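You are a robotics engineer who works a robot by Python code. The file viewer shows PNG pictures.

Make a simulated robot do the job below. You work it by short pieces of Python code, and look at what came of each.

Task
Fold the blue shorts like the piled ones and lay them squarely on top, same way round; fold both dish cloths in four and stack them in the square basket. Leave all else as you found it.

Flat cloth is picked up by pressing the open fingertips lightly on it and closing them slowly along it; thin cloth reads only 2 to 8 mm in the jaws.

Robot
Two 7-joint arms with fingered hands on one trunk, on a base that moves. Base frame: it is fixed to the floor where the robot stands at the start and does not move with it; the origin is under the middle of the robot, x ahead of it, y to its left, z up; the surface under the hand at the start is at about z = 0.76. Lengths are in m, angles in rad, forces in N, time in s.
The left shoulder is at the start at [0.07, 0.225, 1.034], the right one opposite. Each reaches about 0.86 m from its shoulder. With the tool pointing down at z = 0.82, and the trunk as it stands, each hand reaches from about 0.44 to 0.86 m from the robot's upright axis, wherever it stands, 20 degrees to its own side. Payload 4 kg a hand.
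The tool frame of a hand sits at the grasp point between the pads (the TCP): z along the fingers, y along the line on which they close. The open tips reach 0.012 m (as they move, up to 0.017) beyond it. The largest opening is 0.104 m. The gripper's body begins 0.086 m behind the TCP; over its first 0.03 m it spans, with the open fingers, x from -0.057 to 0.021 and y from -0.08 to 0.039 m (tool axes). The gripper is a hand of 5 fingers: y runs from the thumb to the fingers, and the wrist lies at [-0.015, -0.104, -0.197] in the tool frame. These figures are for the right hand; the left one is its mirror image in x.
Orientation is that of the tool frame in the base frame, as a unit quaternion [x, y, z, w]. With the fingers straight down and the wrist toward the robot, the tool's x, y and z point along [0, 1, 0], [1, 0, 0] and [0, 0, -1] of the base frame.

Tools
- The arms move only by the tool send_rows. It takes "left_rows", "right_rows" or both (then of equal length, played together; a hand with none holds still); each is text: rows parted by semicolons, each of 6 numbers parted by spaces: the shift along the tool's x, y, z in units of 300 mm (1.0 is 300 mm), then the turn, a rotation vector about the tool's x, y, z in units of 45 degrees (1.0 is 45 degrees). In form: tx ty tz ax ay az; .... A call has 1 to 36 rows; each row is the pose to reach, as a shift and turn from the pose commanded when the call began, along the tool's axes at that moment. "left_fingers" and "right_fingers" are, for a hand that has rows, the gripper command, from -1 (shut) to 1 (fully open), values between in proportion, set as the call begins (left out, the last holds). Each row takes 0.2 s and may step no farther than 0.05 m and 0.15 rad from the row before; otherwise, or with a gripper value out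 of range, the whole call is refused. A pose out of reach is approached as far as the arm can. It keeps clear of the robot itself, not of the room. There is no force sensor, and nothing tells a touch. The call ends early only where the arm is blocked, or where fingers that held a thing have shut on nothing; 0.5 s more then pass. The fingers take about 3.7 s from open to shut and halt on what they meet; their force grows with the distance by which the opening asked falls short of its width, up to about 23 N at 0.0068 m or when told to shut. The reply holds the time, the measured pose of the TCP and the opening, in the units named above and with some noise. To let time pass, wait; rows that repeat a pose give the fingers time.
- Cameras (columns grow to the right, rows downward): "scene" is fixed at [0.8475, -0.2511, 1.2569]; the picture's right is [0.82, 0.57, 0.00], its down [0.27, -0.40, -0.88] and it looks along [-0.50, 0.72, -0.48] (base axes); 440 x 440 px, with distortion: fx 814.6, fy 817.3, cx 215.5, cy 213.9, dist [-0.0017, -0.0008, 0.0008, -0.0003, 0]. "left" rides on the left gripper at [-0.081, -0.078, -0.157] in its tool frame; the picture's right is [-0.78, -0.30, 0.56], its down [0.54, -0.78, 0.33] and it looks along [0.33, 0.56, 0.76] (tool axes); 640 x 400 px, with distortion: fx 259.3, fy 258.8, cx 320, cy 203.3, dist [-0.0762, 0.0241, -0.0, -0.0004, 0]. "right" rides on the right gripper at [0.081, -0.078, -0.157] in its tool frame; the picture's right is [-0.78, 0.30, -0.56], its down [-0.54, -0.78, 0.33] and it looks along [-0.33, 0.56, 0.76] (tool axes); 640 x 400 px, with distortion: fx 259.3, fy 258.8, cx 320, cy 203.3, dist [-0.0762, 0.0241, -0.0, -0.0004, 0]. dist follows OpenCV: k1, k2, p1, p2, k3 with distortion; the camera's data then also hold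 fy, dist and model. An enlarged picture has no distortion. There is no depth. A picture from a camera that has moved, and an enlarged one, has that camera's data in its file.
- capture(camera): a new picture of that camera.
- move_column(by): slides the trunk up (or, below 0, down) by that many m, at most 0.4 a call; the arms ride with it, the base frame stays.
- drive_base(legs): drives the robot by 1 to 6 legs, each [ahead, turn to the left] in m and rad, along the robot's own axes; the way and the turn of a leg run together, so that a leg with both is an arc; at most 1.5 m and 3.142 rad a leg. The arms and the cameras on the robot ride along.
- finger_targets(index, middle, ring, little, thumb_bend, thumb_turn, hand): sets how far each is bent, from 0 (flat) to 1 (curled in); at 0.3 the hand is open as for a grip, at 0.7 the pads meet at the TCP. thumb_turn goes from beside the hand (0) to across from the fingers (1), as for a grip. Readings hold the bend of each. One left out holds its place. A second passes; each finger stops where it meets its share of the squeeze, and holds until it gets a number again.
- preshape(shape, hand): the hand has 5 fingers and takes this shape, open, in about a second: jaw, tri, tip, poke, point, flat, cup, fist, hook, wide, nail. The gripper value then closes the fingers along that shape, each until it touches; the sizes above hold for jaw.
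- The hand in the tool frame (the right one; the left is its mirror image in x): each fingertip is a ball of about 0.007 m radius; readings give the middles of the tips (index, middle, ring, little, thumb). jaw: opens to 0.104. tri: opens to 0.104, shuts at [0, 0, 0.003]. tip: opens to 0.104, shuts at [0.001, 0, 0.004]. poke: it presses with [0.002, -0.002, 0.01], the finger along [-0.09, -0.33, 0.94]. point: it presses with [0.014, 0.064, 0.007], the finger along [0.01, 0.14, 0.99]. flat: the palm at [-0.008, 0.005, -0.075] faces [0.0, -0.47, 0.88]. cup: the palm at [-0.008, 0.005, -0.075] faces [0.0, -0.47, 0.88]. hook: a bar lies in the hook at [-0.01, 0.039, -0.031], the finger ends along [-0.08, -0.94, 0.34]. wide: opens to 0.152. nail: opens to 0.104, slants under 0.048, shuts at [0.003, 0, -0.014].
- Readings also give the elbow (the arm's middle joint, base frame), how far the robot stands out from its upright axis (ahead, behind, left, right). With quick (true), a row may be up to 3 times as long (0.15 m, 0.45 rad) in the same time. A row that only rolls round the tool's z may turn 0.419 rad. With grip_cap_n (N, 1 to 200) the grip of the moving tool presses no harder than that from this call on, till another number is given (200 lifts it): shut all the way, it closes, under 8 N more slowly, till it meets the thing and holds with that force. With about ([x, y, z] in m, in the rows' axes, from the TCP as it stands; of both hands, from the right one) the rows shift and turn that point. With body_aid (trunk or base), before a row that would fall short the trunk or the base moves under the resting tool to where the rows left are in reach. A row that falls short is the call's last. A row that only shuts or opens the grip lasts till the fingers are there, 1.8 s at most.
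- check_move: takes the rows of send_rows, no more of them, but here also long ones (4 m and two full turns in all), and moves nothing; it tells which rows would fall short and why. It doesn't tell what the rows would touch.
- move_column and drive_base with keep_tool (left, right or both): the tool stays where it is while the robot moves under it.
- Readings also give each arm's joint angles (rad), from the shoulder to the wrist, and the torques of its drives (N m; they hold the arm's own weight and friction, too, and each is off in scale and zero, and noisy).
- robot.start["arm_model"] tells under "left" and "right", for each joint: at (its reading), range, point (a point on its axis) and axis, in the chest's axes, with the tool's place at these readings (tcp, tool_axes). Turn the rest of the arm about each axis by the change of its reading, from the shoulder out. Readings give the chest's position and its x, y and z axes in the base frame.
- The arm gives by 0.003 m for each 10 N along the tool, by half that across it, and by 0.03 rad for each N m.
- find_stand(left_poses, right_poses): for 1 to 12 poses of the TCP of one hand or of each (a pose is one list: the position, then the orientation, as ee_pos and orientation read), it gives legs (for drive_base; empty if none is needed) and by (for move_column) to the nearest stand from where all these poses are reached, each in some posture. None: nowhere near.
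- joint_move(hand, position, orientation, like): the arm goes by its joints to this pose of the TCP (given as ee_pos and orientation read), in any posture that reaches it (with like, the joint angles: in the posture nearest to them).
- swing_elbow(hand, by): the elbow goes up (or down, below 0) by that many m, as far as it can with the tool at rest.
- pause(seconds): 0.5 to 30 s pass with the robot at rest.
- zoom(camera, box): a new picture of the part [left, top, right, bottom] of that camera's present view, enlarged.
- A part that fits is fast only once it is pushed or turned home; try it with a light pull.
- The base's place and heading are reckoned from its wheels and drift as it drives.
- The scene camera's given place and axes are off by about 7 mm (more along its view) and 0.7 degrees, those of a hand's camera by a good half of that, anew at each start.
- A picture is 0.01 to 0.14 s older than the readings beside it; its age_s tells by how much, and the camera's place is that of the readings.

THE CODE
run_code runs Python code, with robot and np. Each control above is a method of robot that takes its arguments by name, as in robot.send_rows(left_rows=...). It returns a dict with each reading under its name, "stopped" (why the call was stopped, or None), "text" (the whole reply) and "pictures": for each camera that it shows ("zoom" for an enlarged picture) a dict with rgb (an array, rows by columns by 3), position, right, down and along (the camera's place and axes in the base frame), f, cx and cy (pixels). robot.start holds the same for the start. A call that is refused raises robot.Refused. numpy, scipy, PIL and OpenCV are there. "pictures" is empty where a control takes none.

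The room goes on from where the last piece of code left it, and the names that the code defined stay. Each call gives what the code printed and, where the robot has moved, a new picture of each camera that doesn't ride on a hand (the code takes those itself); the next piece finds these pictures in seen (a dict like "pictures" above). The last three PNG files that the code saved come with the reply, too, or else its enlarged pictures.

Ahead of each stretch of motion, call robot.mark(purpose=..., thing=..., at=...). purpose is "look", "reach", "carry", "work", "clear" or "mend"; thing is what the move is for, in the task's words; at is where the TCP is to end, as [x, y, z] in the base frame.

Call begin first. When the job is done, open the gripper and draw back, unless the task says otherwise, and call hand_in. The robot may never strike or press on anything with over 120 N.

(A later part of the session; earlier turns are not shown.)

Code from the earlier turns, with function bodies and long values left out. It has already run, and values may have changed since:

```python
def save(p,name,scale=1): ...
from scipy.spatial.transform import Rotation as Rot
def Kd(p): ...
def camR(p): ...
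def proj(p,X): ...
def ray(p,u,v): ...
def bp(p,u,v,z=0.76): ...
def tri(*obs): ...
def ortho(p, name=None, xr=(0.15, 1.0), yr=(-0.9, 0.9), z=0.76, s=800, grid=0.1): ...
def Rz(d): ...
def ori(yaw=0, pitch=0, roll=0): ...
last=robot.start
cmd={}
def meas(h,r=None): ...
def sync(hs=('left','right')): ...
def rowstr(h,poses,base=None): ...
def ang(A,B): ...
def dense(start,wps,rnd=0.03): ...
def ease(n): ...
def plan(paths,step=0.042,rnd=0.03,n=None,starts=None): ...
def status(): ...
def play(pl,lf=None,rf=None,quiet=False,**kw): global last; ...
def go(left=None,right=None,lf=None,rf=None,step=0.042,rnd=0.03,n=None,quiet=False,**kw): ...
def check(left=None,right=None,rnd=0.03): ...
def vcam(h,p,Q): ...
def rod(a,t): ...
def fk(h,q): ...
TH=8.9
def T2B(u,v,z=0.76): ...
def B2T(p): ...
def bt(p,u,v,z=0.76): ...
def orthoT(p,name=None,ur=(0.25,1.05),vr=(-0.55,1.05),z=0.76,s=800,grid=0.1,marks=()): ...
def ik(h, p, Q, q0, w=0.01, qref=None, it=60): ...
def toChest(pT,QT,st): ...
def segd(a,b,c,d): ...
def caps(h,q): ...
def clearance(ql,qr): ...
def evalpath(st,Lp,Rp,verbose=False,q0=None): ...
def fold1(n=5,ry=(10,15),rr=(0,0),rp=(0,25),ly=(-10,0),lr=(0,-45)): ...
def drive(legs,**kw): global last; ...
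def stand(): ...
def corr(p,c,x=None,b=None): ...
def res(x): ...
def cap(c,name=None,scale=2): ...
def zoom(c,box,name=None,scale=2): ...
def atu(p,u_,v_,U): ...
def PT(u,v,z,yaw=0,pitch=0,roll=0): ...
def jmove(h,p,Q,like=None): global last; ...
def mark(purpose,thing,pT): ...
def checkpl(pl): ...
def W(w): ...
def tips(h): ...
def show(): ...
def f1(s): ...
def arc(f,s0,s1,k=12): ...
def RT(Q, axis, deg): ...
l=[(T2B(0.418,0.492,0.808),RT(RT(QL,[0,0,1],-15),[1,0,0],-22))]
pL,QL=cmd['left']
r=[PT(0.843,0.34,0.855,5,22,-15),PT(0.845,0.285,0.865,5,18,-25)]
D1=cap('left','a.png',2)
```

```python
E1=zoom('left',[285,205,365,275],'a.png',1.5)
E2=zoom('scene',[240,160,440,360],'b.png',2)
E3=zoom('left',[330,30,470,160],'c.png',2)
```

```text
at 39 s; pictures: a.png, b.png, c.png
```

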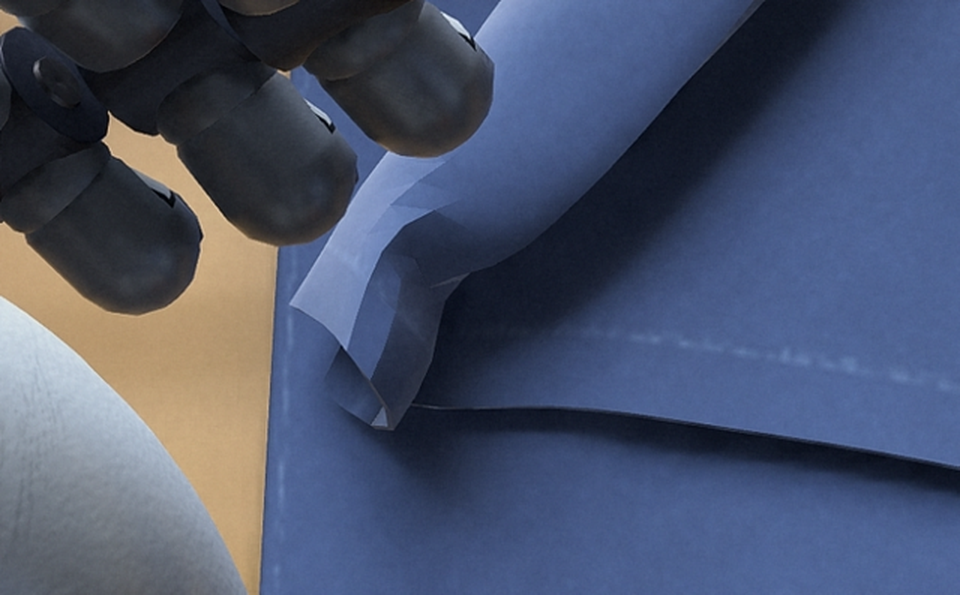

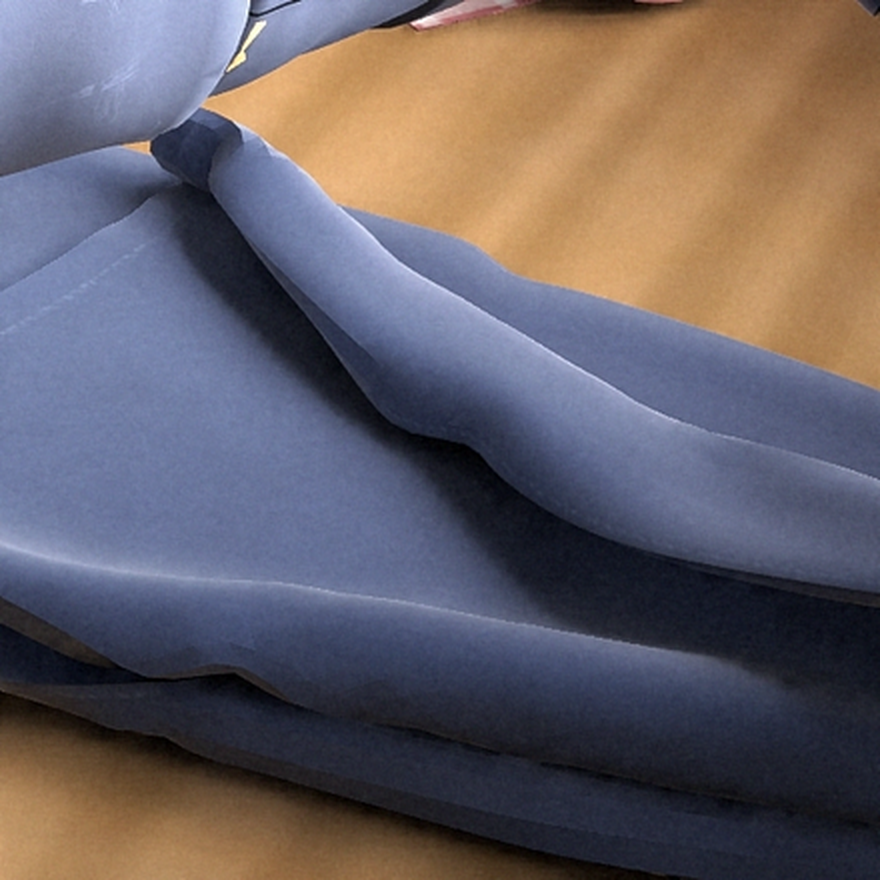

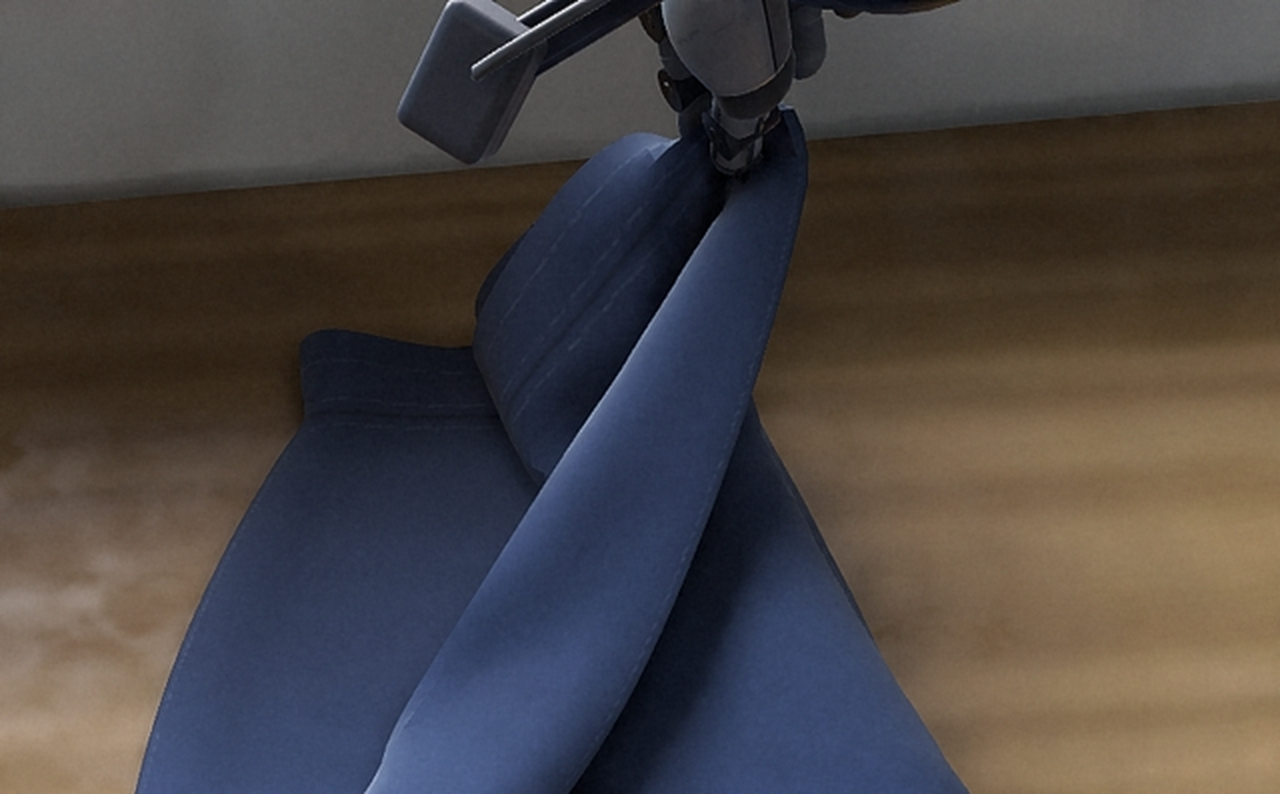

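```python
r=[PT(0.838,0.24,0.905,3,12,-30),PT(0.836,0.205,0.925,0,10,-35)]
check(right=r)
go(right=r,step=0.025)
D1=cap('left','a.png',2); D2=cap('right','b.png',1.5)
E3=zoom('left',[330,10,510,210],'c.png',2)
```

```text
every row is in reach
right fingertips at the last pose, as now bent (base frame): [[0.793, 0.335, 0.919], [0.797, 0.322, 0.928], [0.797, 0.308, 0.941], [0.797, 0.303, 0.96], [0.78, 0.325, 0.921]]
left [0.3367 0.5584 0.9504] err mm [-0.9 -0.6  0.4] ang 0.005 w 0.0483 q [1.545, 1.14, -1.281, 1.78, 1.887, -1.107, 0.485] elb [-0.09, 0.596, 1.035]
right [0.7937 0.331  0.926 ] err mm [-0.5 -0.9  1. ] ang 0.001 w 0.0 q [1.698, 0.23, -1.691, 0.878, 0.749, -1.67, 0.864] elb [0.557, 0.099, 1.073]
t 40.8 base [0.0727, 0.0563, 0.708] chest [0.0752, 0.0567, 1.0337] stopped None
at 42 s; pictures: scene, a.png, b.png, c.png
```

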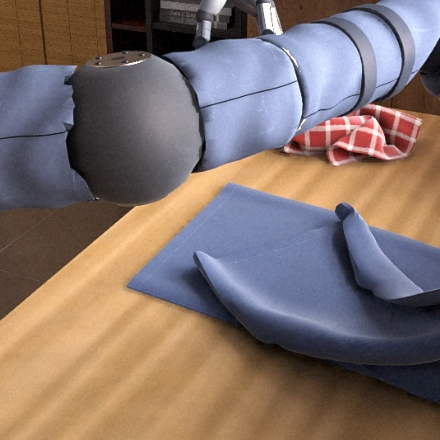

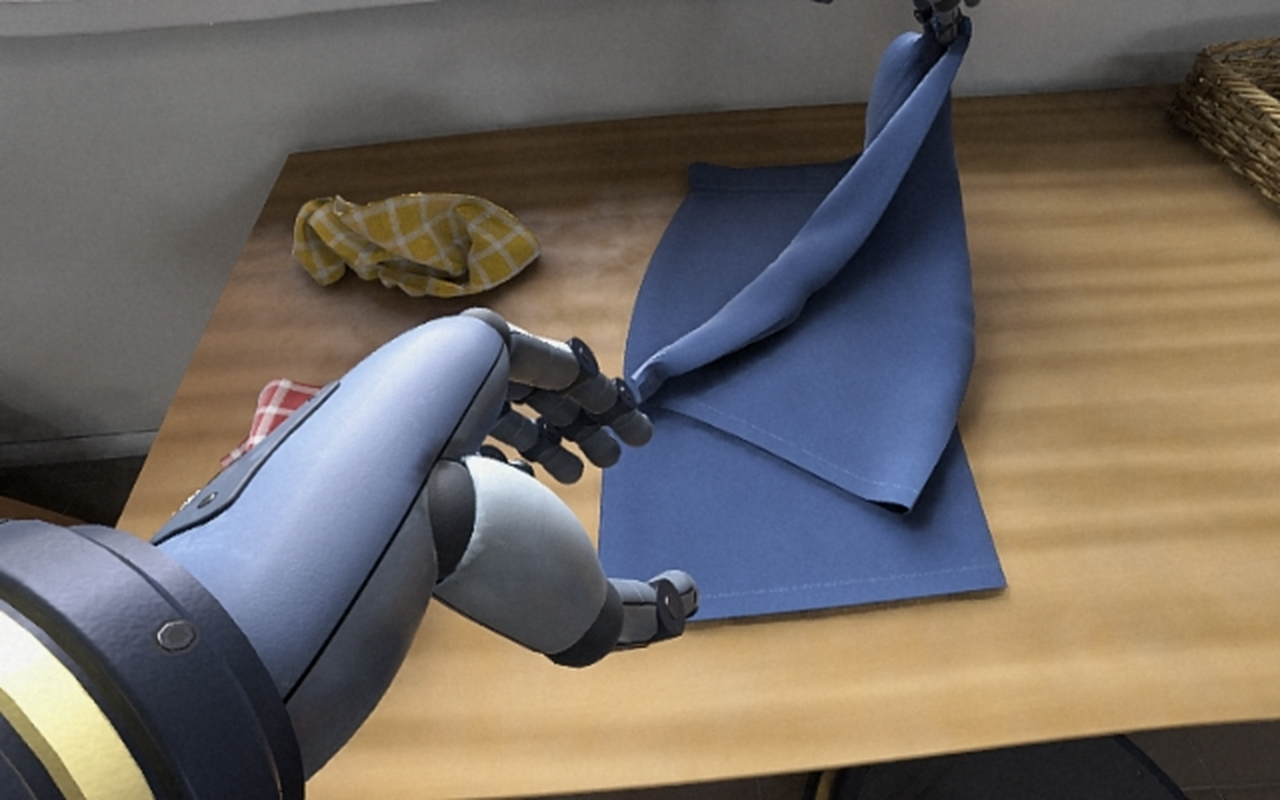

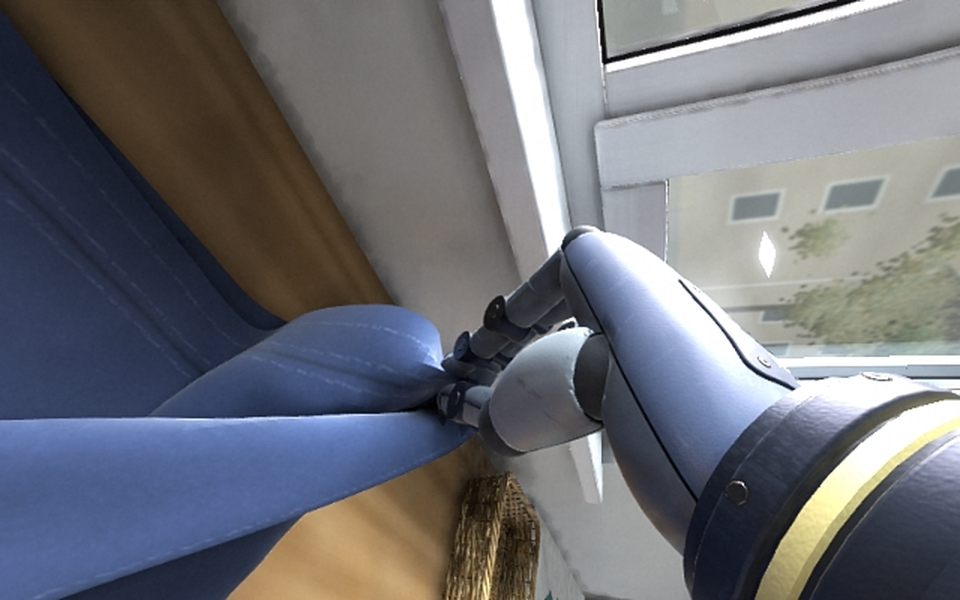

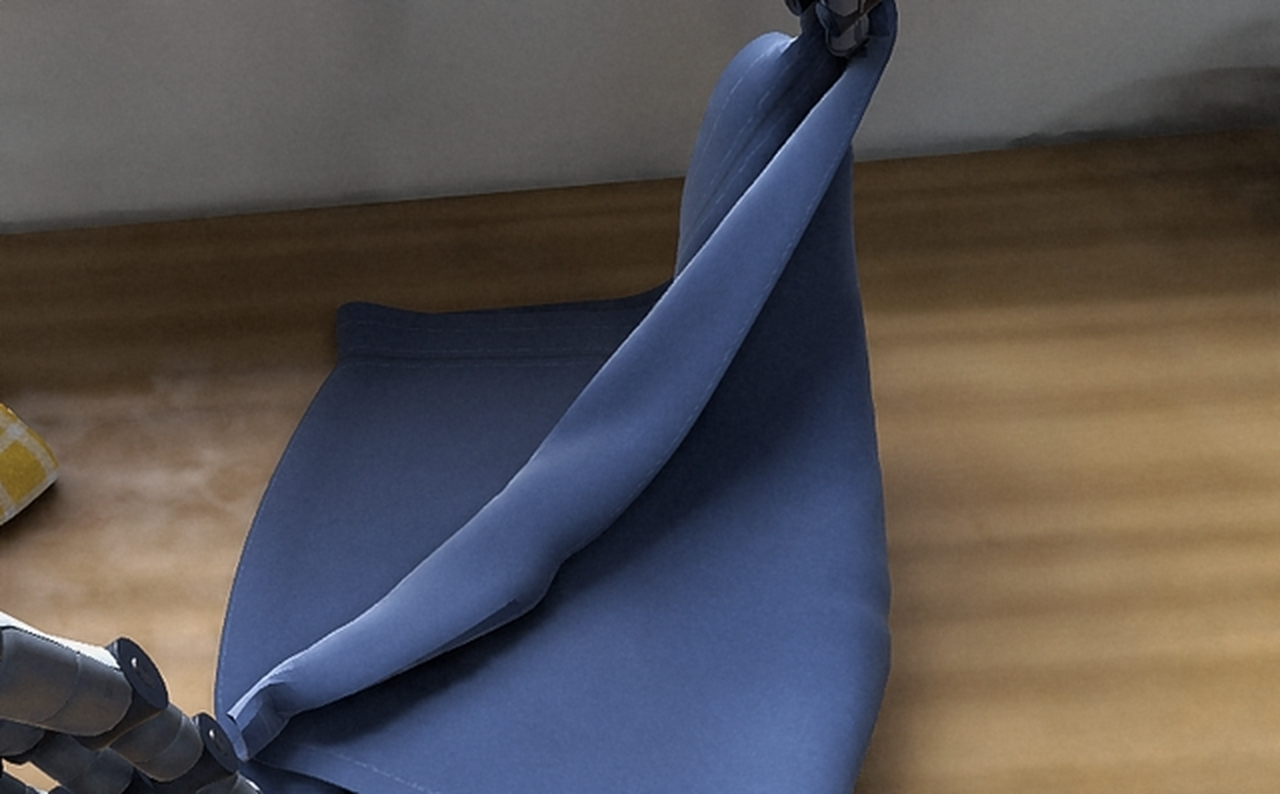

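```python
E1=zoom('left',[295,160,365,220],'a.png',1.5)
E2=zoom('scene',[300,180,400,280],'b.png',2)
orthoT(D1,'c.png',(0.35,0.95),(0.1,0.7),0.772,1500,0.05)
```

```text
at 42 s; pictures: a.png, b.png, c.png
```

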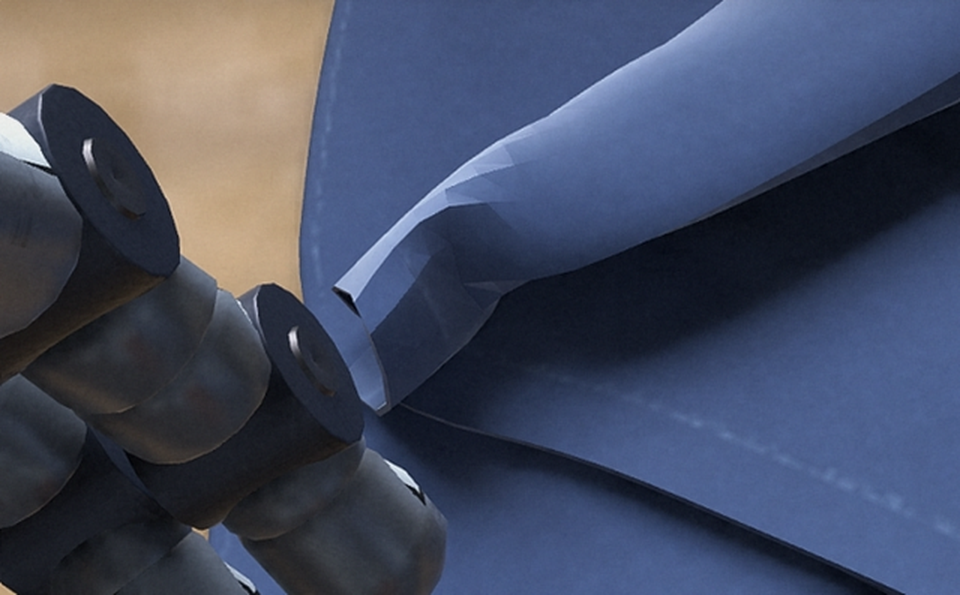

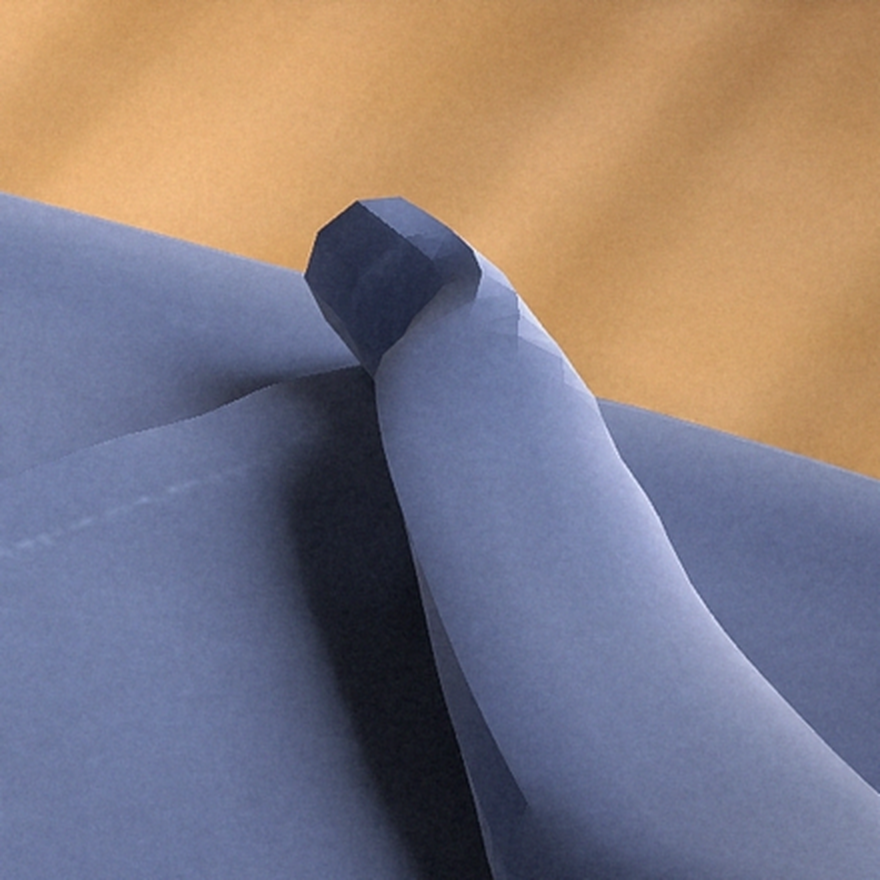

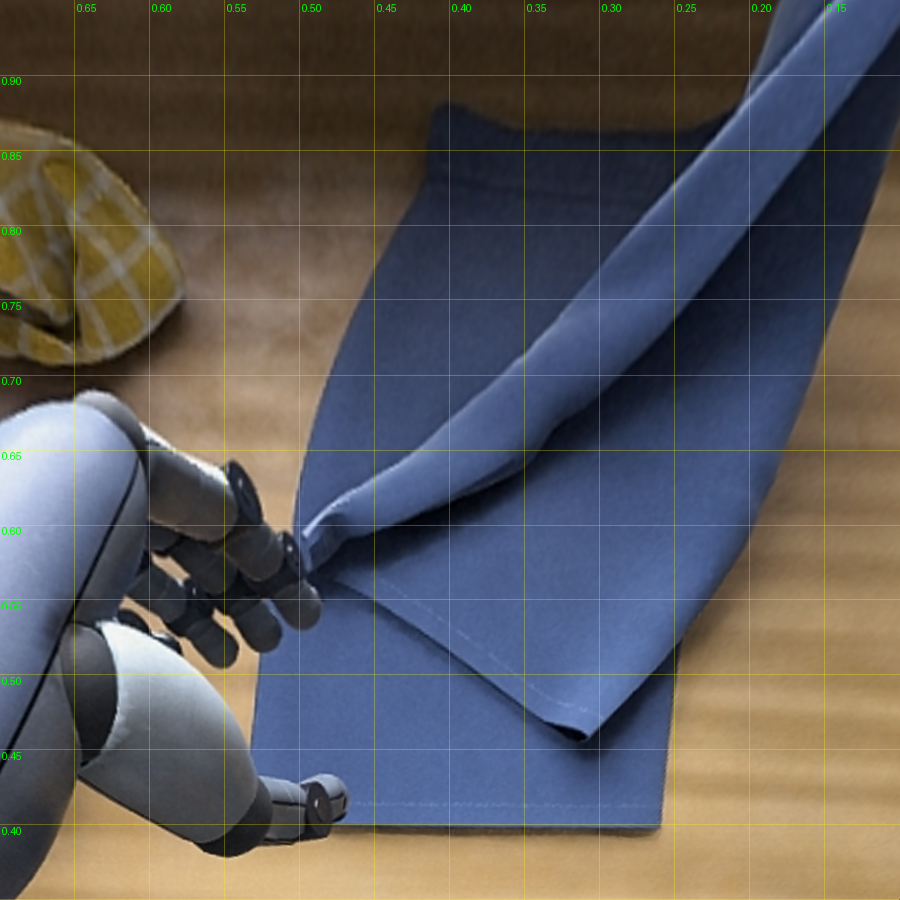

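```python
def T3(*obs):
    X,e=tri(*obs); return np.round(B2T(X),4),np.round(max(e),4)
for a,b in [((335,291),(360,202)),((385,412),(305,277)),((503,293),(376,378)),((450,205),(478,262))]:
    print(T3((E1,a[0]/1.5,a[1]/1.5),(E2,b[0]/2,b[1]/2)))
```

```text
(array([0.5757, 0.4971, 0.7919]), np.float64(0.0033))
(array([0.5659, 0.4929, 0.7773]), np.float64(0.0012))
(array([0.5847, 0.4707, 0.7775]), np.float64(0.0006))
(array([0.594 , 0.4792, 0.7929]), np.float64(0.0009))
at 42 s; pictures: none, as the robot has not moved
```

```python
def qs(): return (np.array(last['left_joint angles']),np.array(last['right_joint angles']))
def oriU(yaw,pitch,flip): return Rot.from_euler('x',flip,degrees=True).as_matrix()@ori(yaw,pitch,0)
for st in [stand(),(0.084,0.045,45,0),(0.11,0.08,50,0),(0.105,0.10,52,0)]:
    print(st)
    Lp=[([0.578,0.486,0.783],ori(42,15)),([0.46,0.47,0.86],ori(65,-20)),([0.42,0.515,0.80],ori(80,-60))]
    Rp=[([0.836,0.205,0.925],ori(0,10,-35)),([0.84,0.28,0.90],ori(0,15,-55)),([0.84,0.355,0.81],oriU(0,25,-60))]
    evalpath(st,Lp,Rp,True,qs())
```

```text
(np.float64(0.0831), np.float64(0.0444), np.float64(31.67), np.float64(0.0002))
[ 1.36  0.54 -1.55  1.68  0.47 -1.34  1.48] [ 1.74  0.22 -1.81  0.87  0.86 -1.63  0.9 ] 0.000 0.000 clr 0.141 0.288
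[ 1.81  0.67 -1.75  1.72  1.46 -1.53  1.62] [ 1.53 -0.24 -1.62  0.18  0.38 -1.49  0.54] 0.000 0.024 clr 0.055 0.214
[ 1.54  0.78 -1.66  1.25  1.97 -1.56  1.29] [ 1.35 -0.22 -1.59  0.36  0.12 -1.43  0.67] 0.000 0.066 clr 0.145 0.211
(0.084, 0.045, 45, 0)
[ 1.37  0.2  -1.56  1.43  0.49 -1.23  1.37] [ 1.88  0.62 -1.99  1.24  0.94 -1.71  1.06] 0.000 0.000 clr 0.141 0.273
[ 1.77  0.32 -1.71  1.47  1.47 -1.5   1.5 ] [ 1.63  0.24 -1.9   0.7   0.67 -1.72  0.72] 0.000 0.000 clr 0.074 0.294
[ 1.54  0.35 -1.68  0.91  1.99 -1.62  1.16] [ 1.35 -0.16 -1.63  0.06  0.22 -1.33  0.65] 0.000 0.026 clr 0.111 0.221
(0.11, 0.08, 50, 0)
[ 1.37  0.11 -1.59  1.51  0.48 -1.3   1.42] [ 2.02  0.88 -2.1   1.56  0.95 -1.79  1.16] 0.000 0.000 clr 0.141 0.246
[ 1.8   0.23 -1.72  1.56  1.49 -1.48  1.59] [ 1.83  0.51 -2.16  1.2   0.89 -1.82  0.97] 0.000 0.000 clr 0.081 0.267
[ 1.54  0.32 -1.66  1.07  1.98 -1.59  1.26] [ 1.46  0.31 -1.91  0.86  0.49 -1.74  0.88] 0.000 0.000 clr 0.122 0.303
(0.105, 0.1, 52, 0)
[ 1.37  0.02 -1.6   1.47  0.47 -1.31  1.43] [ 2.04  1.   -2.09  1.63  0.9  -1.81  1.13] 0.000 0.000 clr 0.141 0.233
[ 1.8   0.15 -1.71  1.53  1.51 -1.48  1.61] [ 1.86  0.63 -2.17  1.31  0.86 -1.84  0.99] 0.000 0.000 clr 0.082 0.254
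[ 1.53  0.25 -1.66  1.08  1.97 -1.58  1.29] [ 1.51  0.44 -1.97  1.02  0.53 -1.77  0.94] 0.000 0.000 clr 0.122 0.296
at 42 s; pictures: none, as the robot has not moved
```

```python
st=stand(); 
def PC(x,y,z,yaw=0,pitch=0,roll=0):
    st=stand(); p=Rz(st[2])@np.array([x,y,0])+[st[0],st[1],z]; return PT(*p,yaw+st[2],pitch,roll)
for z in (0.74,0.85):
    rows=[PC(0.52,0.2,0.9,-50),PC(0.45,0.05,0.8,-110),PC(0.36,0.0,z,-150)]+[PC(x,0,z,-150) for x in np.arange(0.34,0.03,-0.015)]
    r=robot.check_move(left_rows=rowstr('left',rows)); print(r['text'][:700])
```

```text
left hand would fall short: row 18, 19, 20, 21, 22, 23, 24 (row 18: the arm would meet the robot's body; short by 0.015 m and 0.0 rad; the last pose is in reach with the trunk moved by 0.15 m; with body_aid the robot looks for a place from which the rows are in reach)
left fingertips at the last pose, as now bent (base frame): [[0.089, 0.054, 0.736], [0.105, 0.048, 0.736], [0.12, 0.042, 0.74], [0.135, 0.036, 0.752], [0.116, 0.113, 0.737]]
left hand would fall short: row 14, 15, 16, 17, 18, 19, 20, 21, 22, 23, 24 (row 14: the arm would meet the robot's body; short by 0.006 m and 0.0 rad; the last pose is in reach with the trunk moved by 0.25 m; with body_aid the robot looks for a place from which the rows are in reach)
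left fingertips at the last pose, as now bent (base frame): [[0.089, 0.054, 0.846], [0.105, 0.048, 0.846], [0.12, 0.042, 0.85], [0.135, 0.036, 0.862], [0.116, 0.113, 0.847]]
at 42 s; pictures: scene
```

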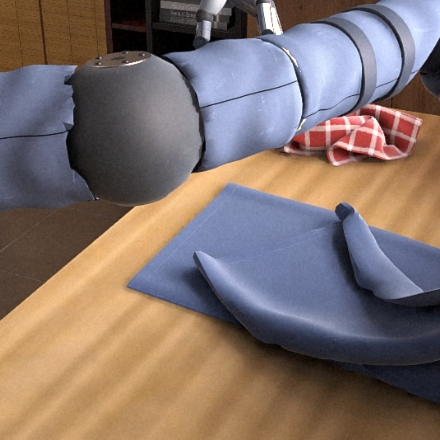

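```python
mark('mend','blue shorts',(0.578,0.486,0.783))
keepR=cmd['right']
drive([[0.05,np.radians(18)]],keep_tool='right')
l=[PT(0.52,0.50,0.89,35,10,-5),PT(0.578,0.486,0.82,42,12)]
check(left=l)
go(left=l,lf=W(0.04))
D1=cap('left','a.png',2); E2=zoom('scene',[280,130,440,290],'b.png',1.5)
```

```text
left [0.2017 0.6502 0.9505] err mm [0. 0. 0.] ang 0.000 w 0.0483 q [1.536, 1.141, -1.271, 1.784, 1.88, -1.11, 0.497] elb [-0.216, 0.555, 1.034]
right [0.7929 0.3253 0.9255] err mm [0. 0. 0.] ang 0.000 w 0.0 q [1.766, 0.922, -1.71, 1.592, 0.759, -1.948, 1.063] elb [0.659, 0.082, 1.072]
t 45.6 base [0.1025, 0.0905, 1.019] chest [0.1058, 0.0923, 1.0331] stopped None
stand (np.float64(0.1188), np.float64(0.0748), np.float64(49.48), np.float64(-0.0004))
every row is in reach
left fingertips at the last pose, as now bent (base frame): [[0.521, 0.591, 0.823], [0.508, 0.602, 0.823], [0.495, 0.612, 0.827], [0.482, 0.621, 0.839], [0.476, 0.545, 0.81]]
left [0.4968 0.5694 0.8202] err mm [ 0.9 -0.2  0.2] ang 0.004 w 0.0403 q [1.538, 0.145, -1.658, 1.543, 0.688, -1.285, 1.447] elb [0.101, 0.565, 1.021]
right [0.793  0.3255 0.9253] err mm [ 0.1  0.2 -0.2] ang 0.000 w 0.0 q [1.766, 0.92, -1.71, 1.59, 0.759, -1.948, 1.063] elb [0.659, 0.082, 1.072]
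t 48.3 base [0.1025, 0.0905, 1.019] chest [0.106, 0.0923, 1.0331] stopped None
at 48 s; pictures: scene, a.png, b.png
```

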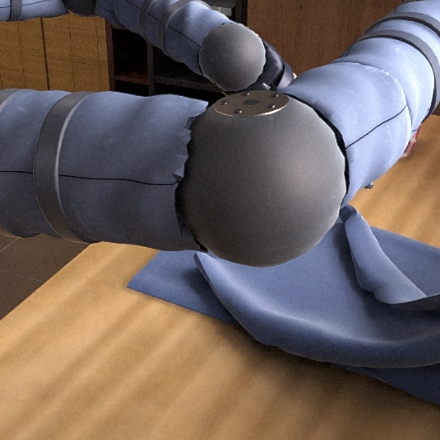

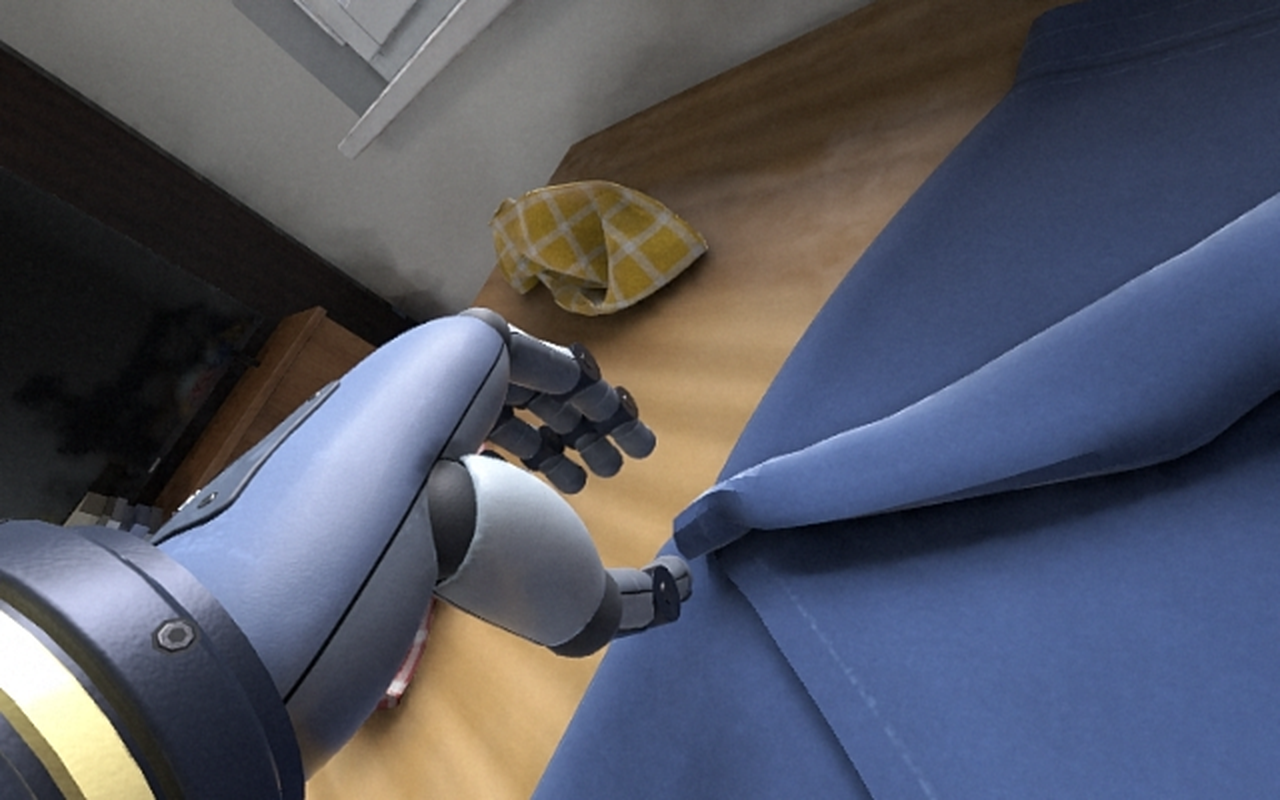

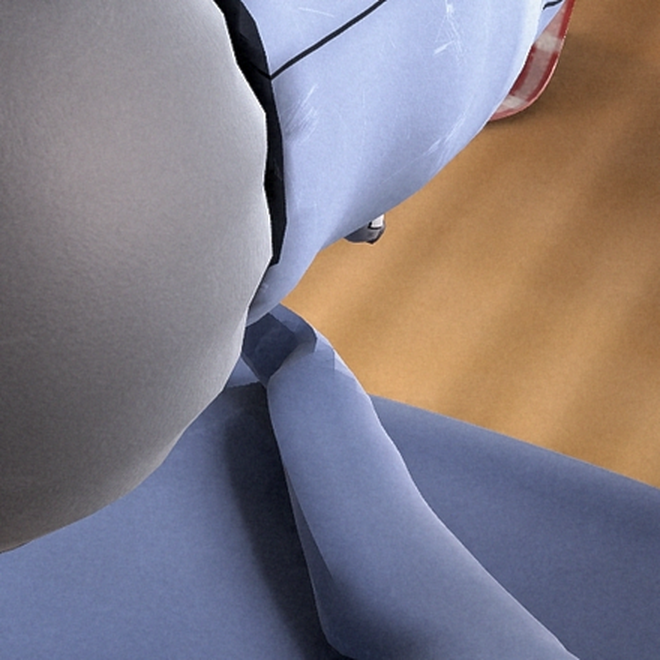

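```python
print(bt(D1,336.5,260,0.792),bt(D1,344,280,0.777),bt(D1,375,264,0.7775))
go(left=[PT(0.581,0.484,0.784,42,8)],step=0.02)
go(left=[cmd['left']],n=1,lf=-1,grip_cap_n=8)
show()
E1=zoom('left',[260,170,420,340],'a.png',1.5)
```

```text
[0.5801 0.491  0.792 ] [0.5684 0.4879 0.777 ] [0.5884 0.4648 0.7775]
left [0.4998 0.5677 0.7839] err mm [ 0.7 -0.4 -0.1] ang 0.002 w 0.0403 q [1.48, 0.115, -1.665, 1.463, 0.712, -1.25, 1.408] elb [0.108, 0.559, 1.001]
right [0.7931 0.3254 0.9252] err mm [ 0.2  0.1 -0.3] ang 0.000 w 0.0 q [1.766, 0.92, -1.71, 1.592, 0.759, -1.948, 1.063] elb [0.659, 0.082, 1.072]
t 49.2 base [0.1025, 0.0905, 1.019] chest [0.106, 0.0923, 1.0331] stopped None
left [0.4996 0.5679 0.7843] err mm [ 0.5 -0.2  0.3] ang 0.005 w 0.0 q [1.48, 0.115, -1.665, 1.464, 0.712, -1.251, 1.408] elb [0.108, 0.559, 1.002]
right [0.793  0.3254 0.9253] err mm [ 0.1  0.1 -0.2] ang 0.000 w 0.0 q [1.766, 0.92, -1.71, 1.59, 0.759, -1.948, 1.063] elb [0.659, 0.082, 1.072]
t 51.9 base [0.1025, 0.0905, 1.019] chest [0.1059, 0.0923, 1.0331] stopped None
left T [0.5814 0.4838 0.7843] w 0.0 bend [0.67, 0.71, 0.72, 0.72, 0.7, 1.0] tq [17.08, -0.28, 6.12, 0.55, -0.8, 0.04, 0.07]
   tips [[-0.007, 0.0055, 0.0055], [0.0105, 0.0037, 0.0038], [0.0274, -0.0003, 0.0002], [0.0434, 0.0014, -0.0123], [0.0005, -0.0081, 0.0034]]
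   tipz [0.7726 0.7741 0.777  0.7896 0.7728]
right T [0.8338 0.1988 0.9253] w 0.0 bend [0.71, 0.71, 0.71, 0.72, 0.66, 1.0] tq [20.92, -2.2, 7.53, -1.5, -0.96, -0.34, 0.1]
   tips [[0.0068, 0.0008, 0.0038], [-0.0092, 0.0012, 0.0037], [-0.0271, -0.0005, 0.0013], [-0.0416, 0.0014, -0.0119], [0.0002, -0.0149, 0.0032]]
   tipz [0.9115 0.9207 0.9326 0.9519 0.9135]
at 52 s; pictures: scene, a.png
```

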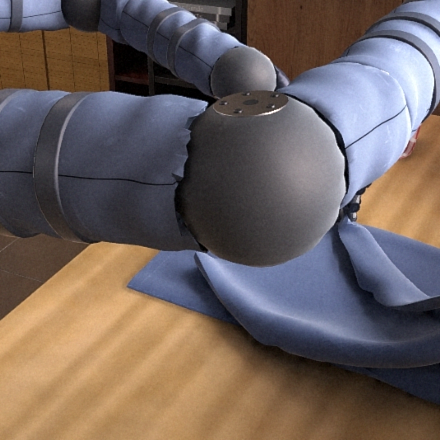

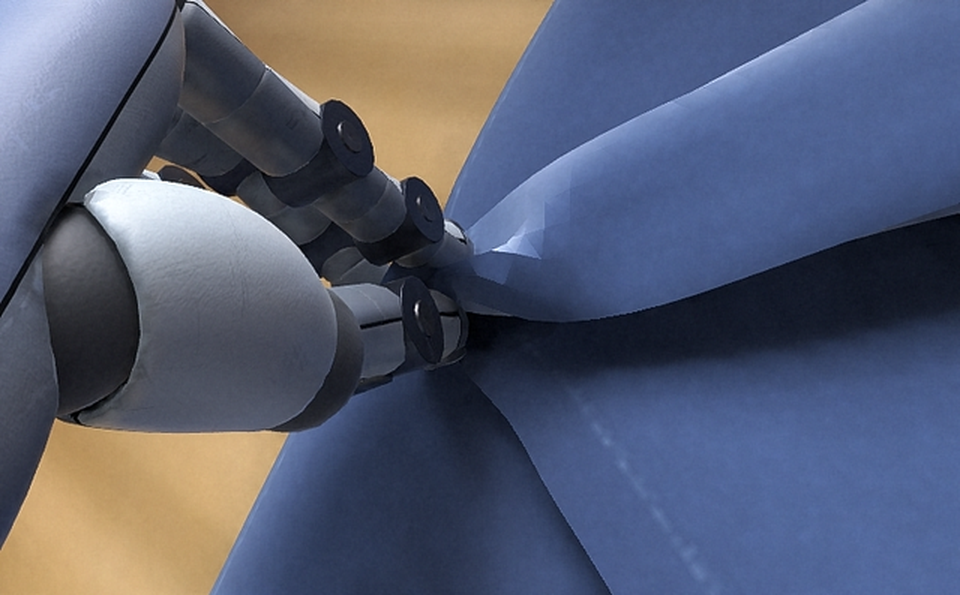

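```python
def PQ(p,Q): return (T2B(*p),Rz(TH)@Q)
l=[PT(0.53,0.45,0.86,55,-15),PT(0.45,0.40,0.925,75,-55)]
r=[PQ([0.835,0.262,0.908],oriU(0,15,-62))]
check(left=l,right=r)
evalpath(stand(),[(B2T(p),Rz(-TH)@Q) for p,Q in l[-1:]],[(B2T(p),Rz(-TH)@Q) for p,Q in r],True,qs())
```

```text
every row is in reach
left fingertips at the last pose, as now bent (base frame): [[0.389, 0.463, 0.918], [0.371, 0.465, 0.92], [0.355, 0.467, 0.926], [0.341, 0.48, 0.93], [0.38, 0.457, 0.929]]
right fingertips at the last pose, as now bent (base frame): [[0.785, 0.389, 0.901], [0.788, 0.381, 0.914], [0.787, 0.375, 0.931], [0.784, 0.378, 0.951], [0.772, 0.38, 0.905]]
[ 1.81  0.23 -1.65  1.33  2.12 -1.61  1.54] [ 1.86  0.48 -2.24  1.24  0.92 -1.87  0.93] 0.000 0.000 clr 0.085 0.285
at 52 s; pictures: scene
```

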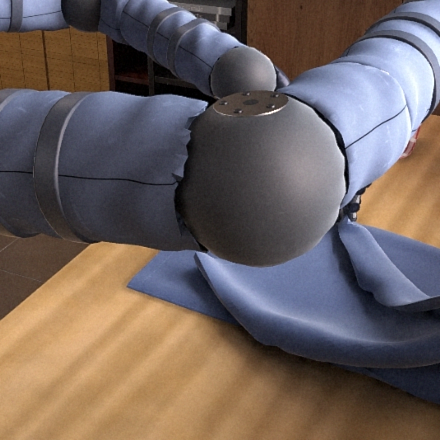

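```python
mark('work','blue shorts',(0.43,0.50,0.81))
go(left=l,right=r,step=0.035)
D1=cap('left','a.png',2); D2=cap('right','b.png',2)
```

```text
left [0.3832 0.4653 0.9249] err mm [ 0.5  0.5 -0.1] ang 0.006 w 0.0 q [1.655, 0.229, -1.408, 1.326, 1.925, -1.763, 1.618] elb [0.075, 0.575, 1.063]
right [0.7849 0.3877 0.9081] err mm [ 0.5 -0.3  0.1] ang 0.004 w 0.0 q [1.695, 0.555, -1.908, 1.236, 0.632, -2.0, 0.794] elb [0.62, 0.196, 1.062]
t 55.3 base [0.1025, 0.0905, 1.019] chest [0.106, 0.0923, 1.0324] stopped None
at 55 s; pictures: scene, a.png, b.png
```

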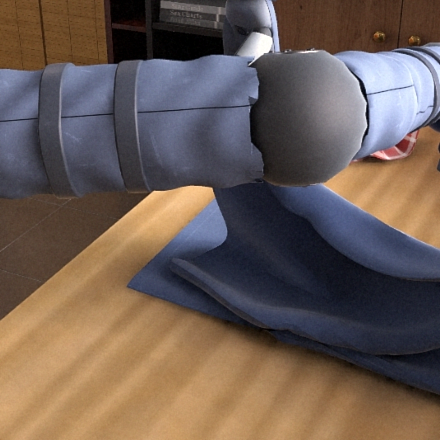

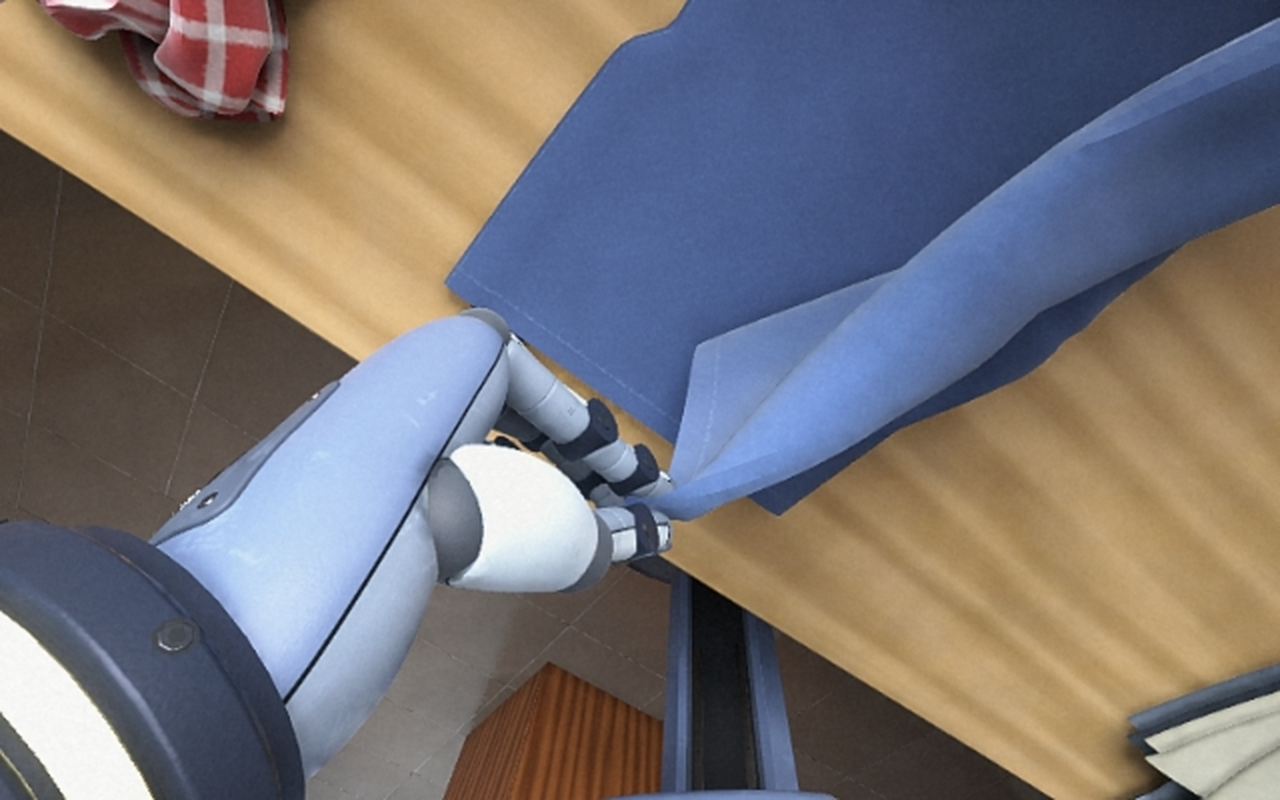

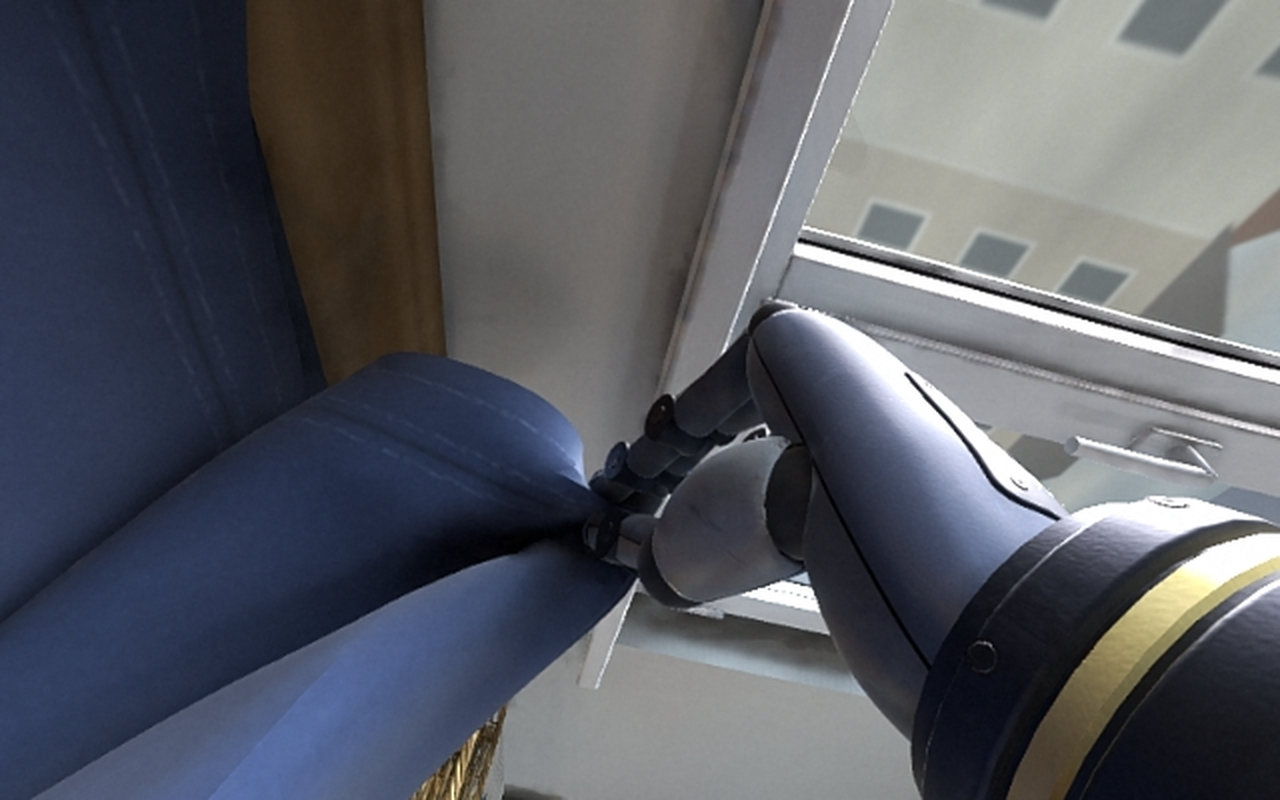

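```python
l=[PT(0.432,0.475,0.875,78,-62),PT(0.418,0.512,0.815,80,-65)]
r=[PQ([0.836,0.33,0.868],oriU(0,18,-62)),PQ([0.836,0.368,0.812],oriU(0,20,-58))]
r_=check(left=l,right=r)
if 'every row is in reach' in r_['text']:
    go(left=l,right=r,step=0.025)
D1=cap('left','a.png',2); D2=cap('right','b.png',2)
orthoT(D1,'c.png',(0.35,0.95),(0.1,0.7),0.772,1500,0.05)
```

```text
every row is in reach
left fingertips at the last pose, as now bent (base frame): [[0.34, 0.568, 0.808], [0.323, 0.569, 0.81], [0.306, 0.571, 0.816], [0.291, 0.583, 0.818], [0.332, 0.564, 0.821]]
right fingertips at the last pose, as now bent (base frame): [[0.77, 0.494, 0.805], [0.773, 0.486, 0.818], [0.772, 0.478, 0.834], [0.768, 0.48, 0.854], [0.757, 0.484, 0.808]]
left [0.3341 0.57   0.8154] err mm [ 0.3 -0.5  0.4] ang 0.006 w 0.0 q [1.443, 0.36, -1.454, 1.065, 1.892, -1.73, 1.271] elb [0.033, 0.588, 0.995]
right [0.7692 0.4929 0.812 ] err mm [ 0.2 -0.   0. ] ang 0.002 w 0.0 q [1.454, 0.176, -1.883, 0.642, 0.553, -1.716, 0.838] elb [0.538, 0.29, 0.989]
t 58.1 base [0.1025, 0.0905, 1.019] chest [0.1059, 0.0924, 1.033] stopped None
at 58 s; pictures: scene, a.png, b.png, c.png
```

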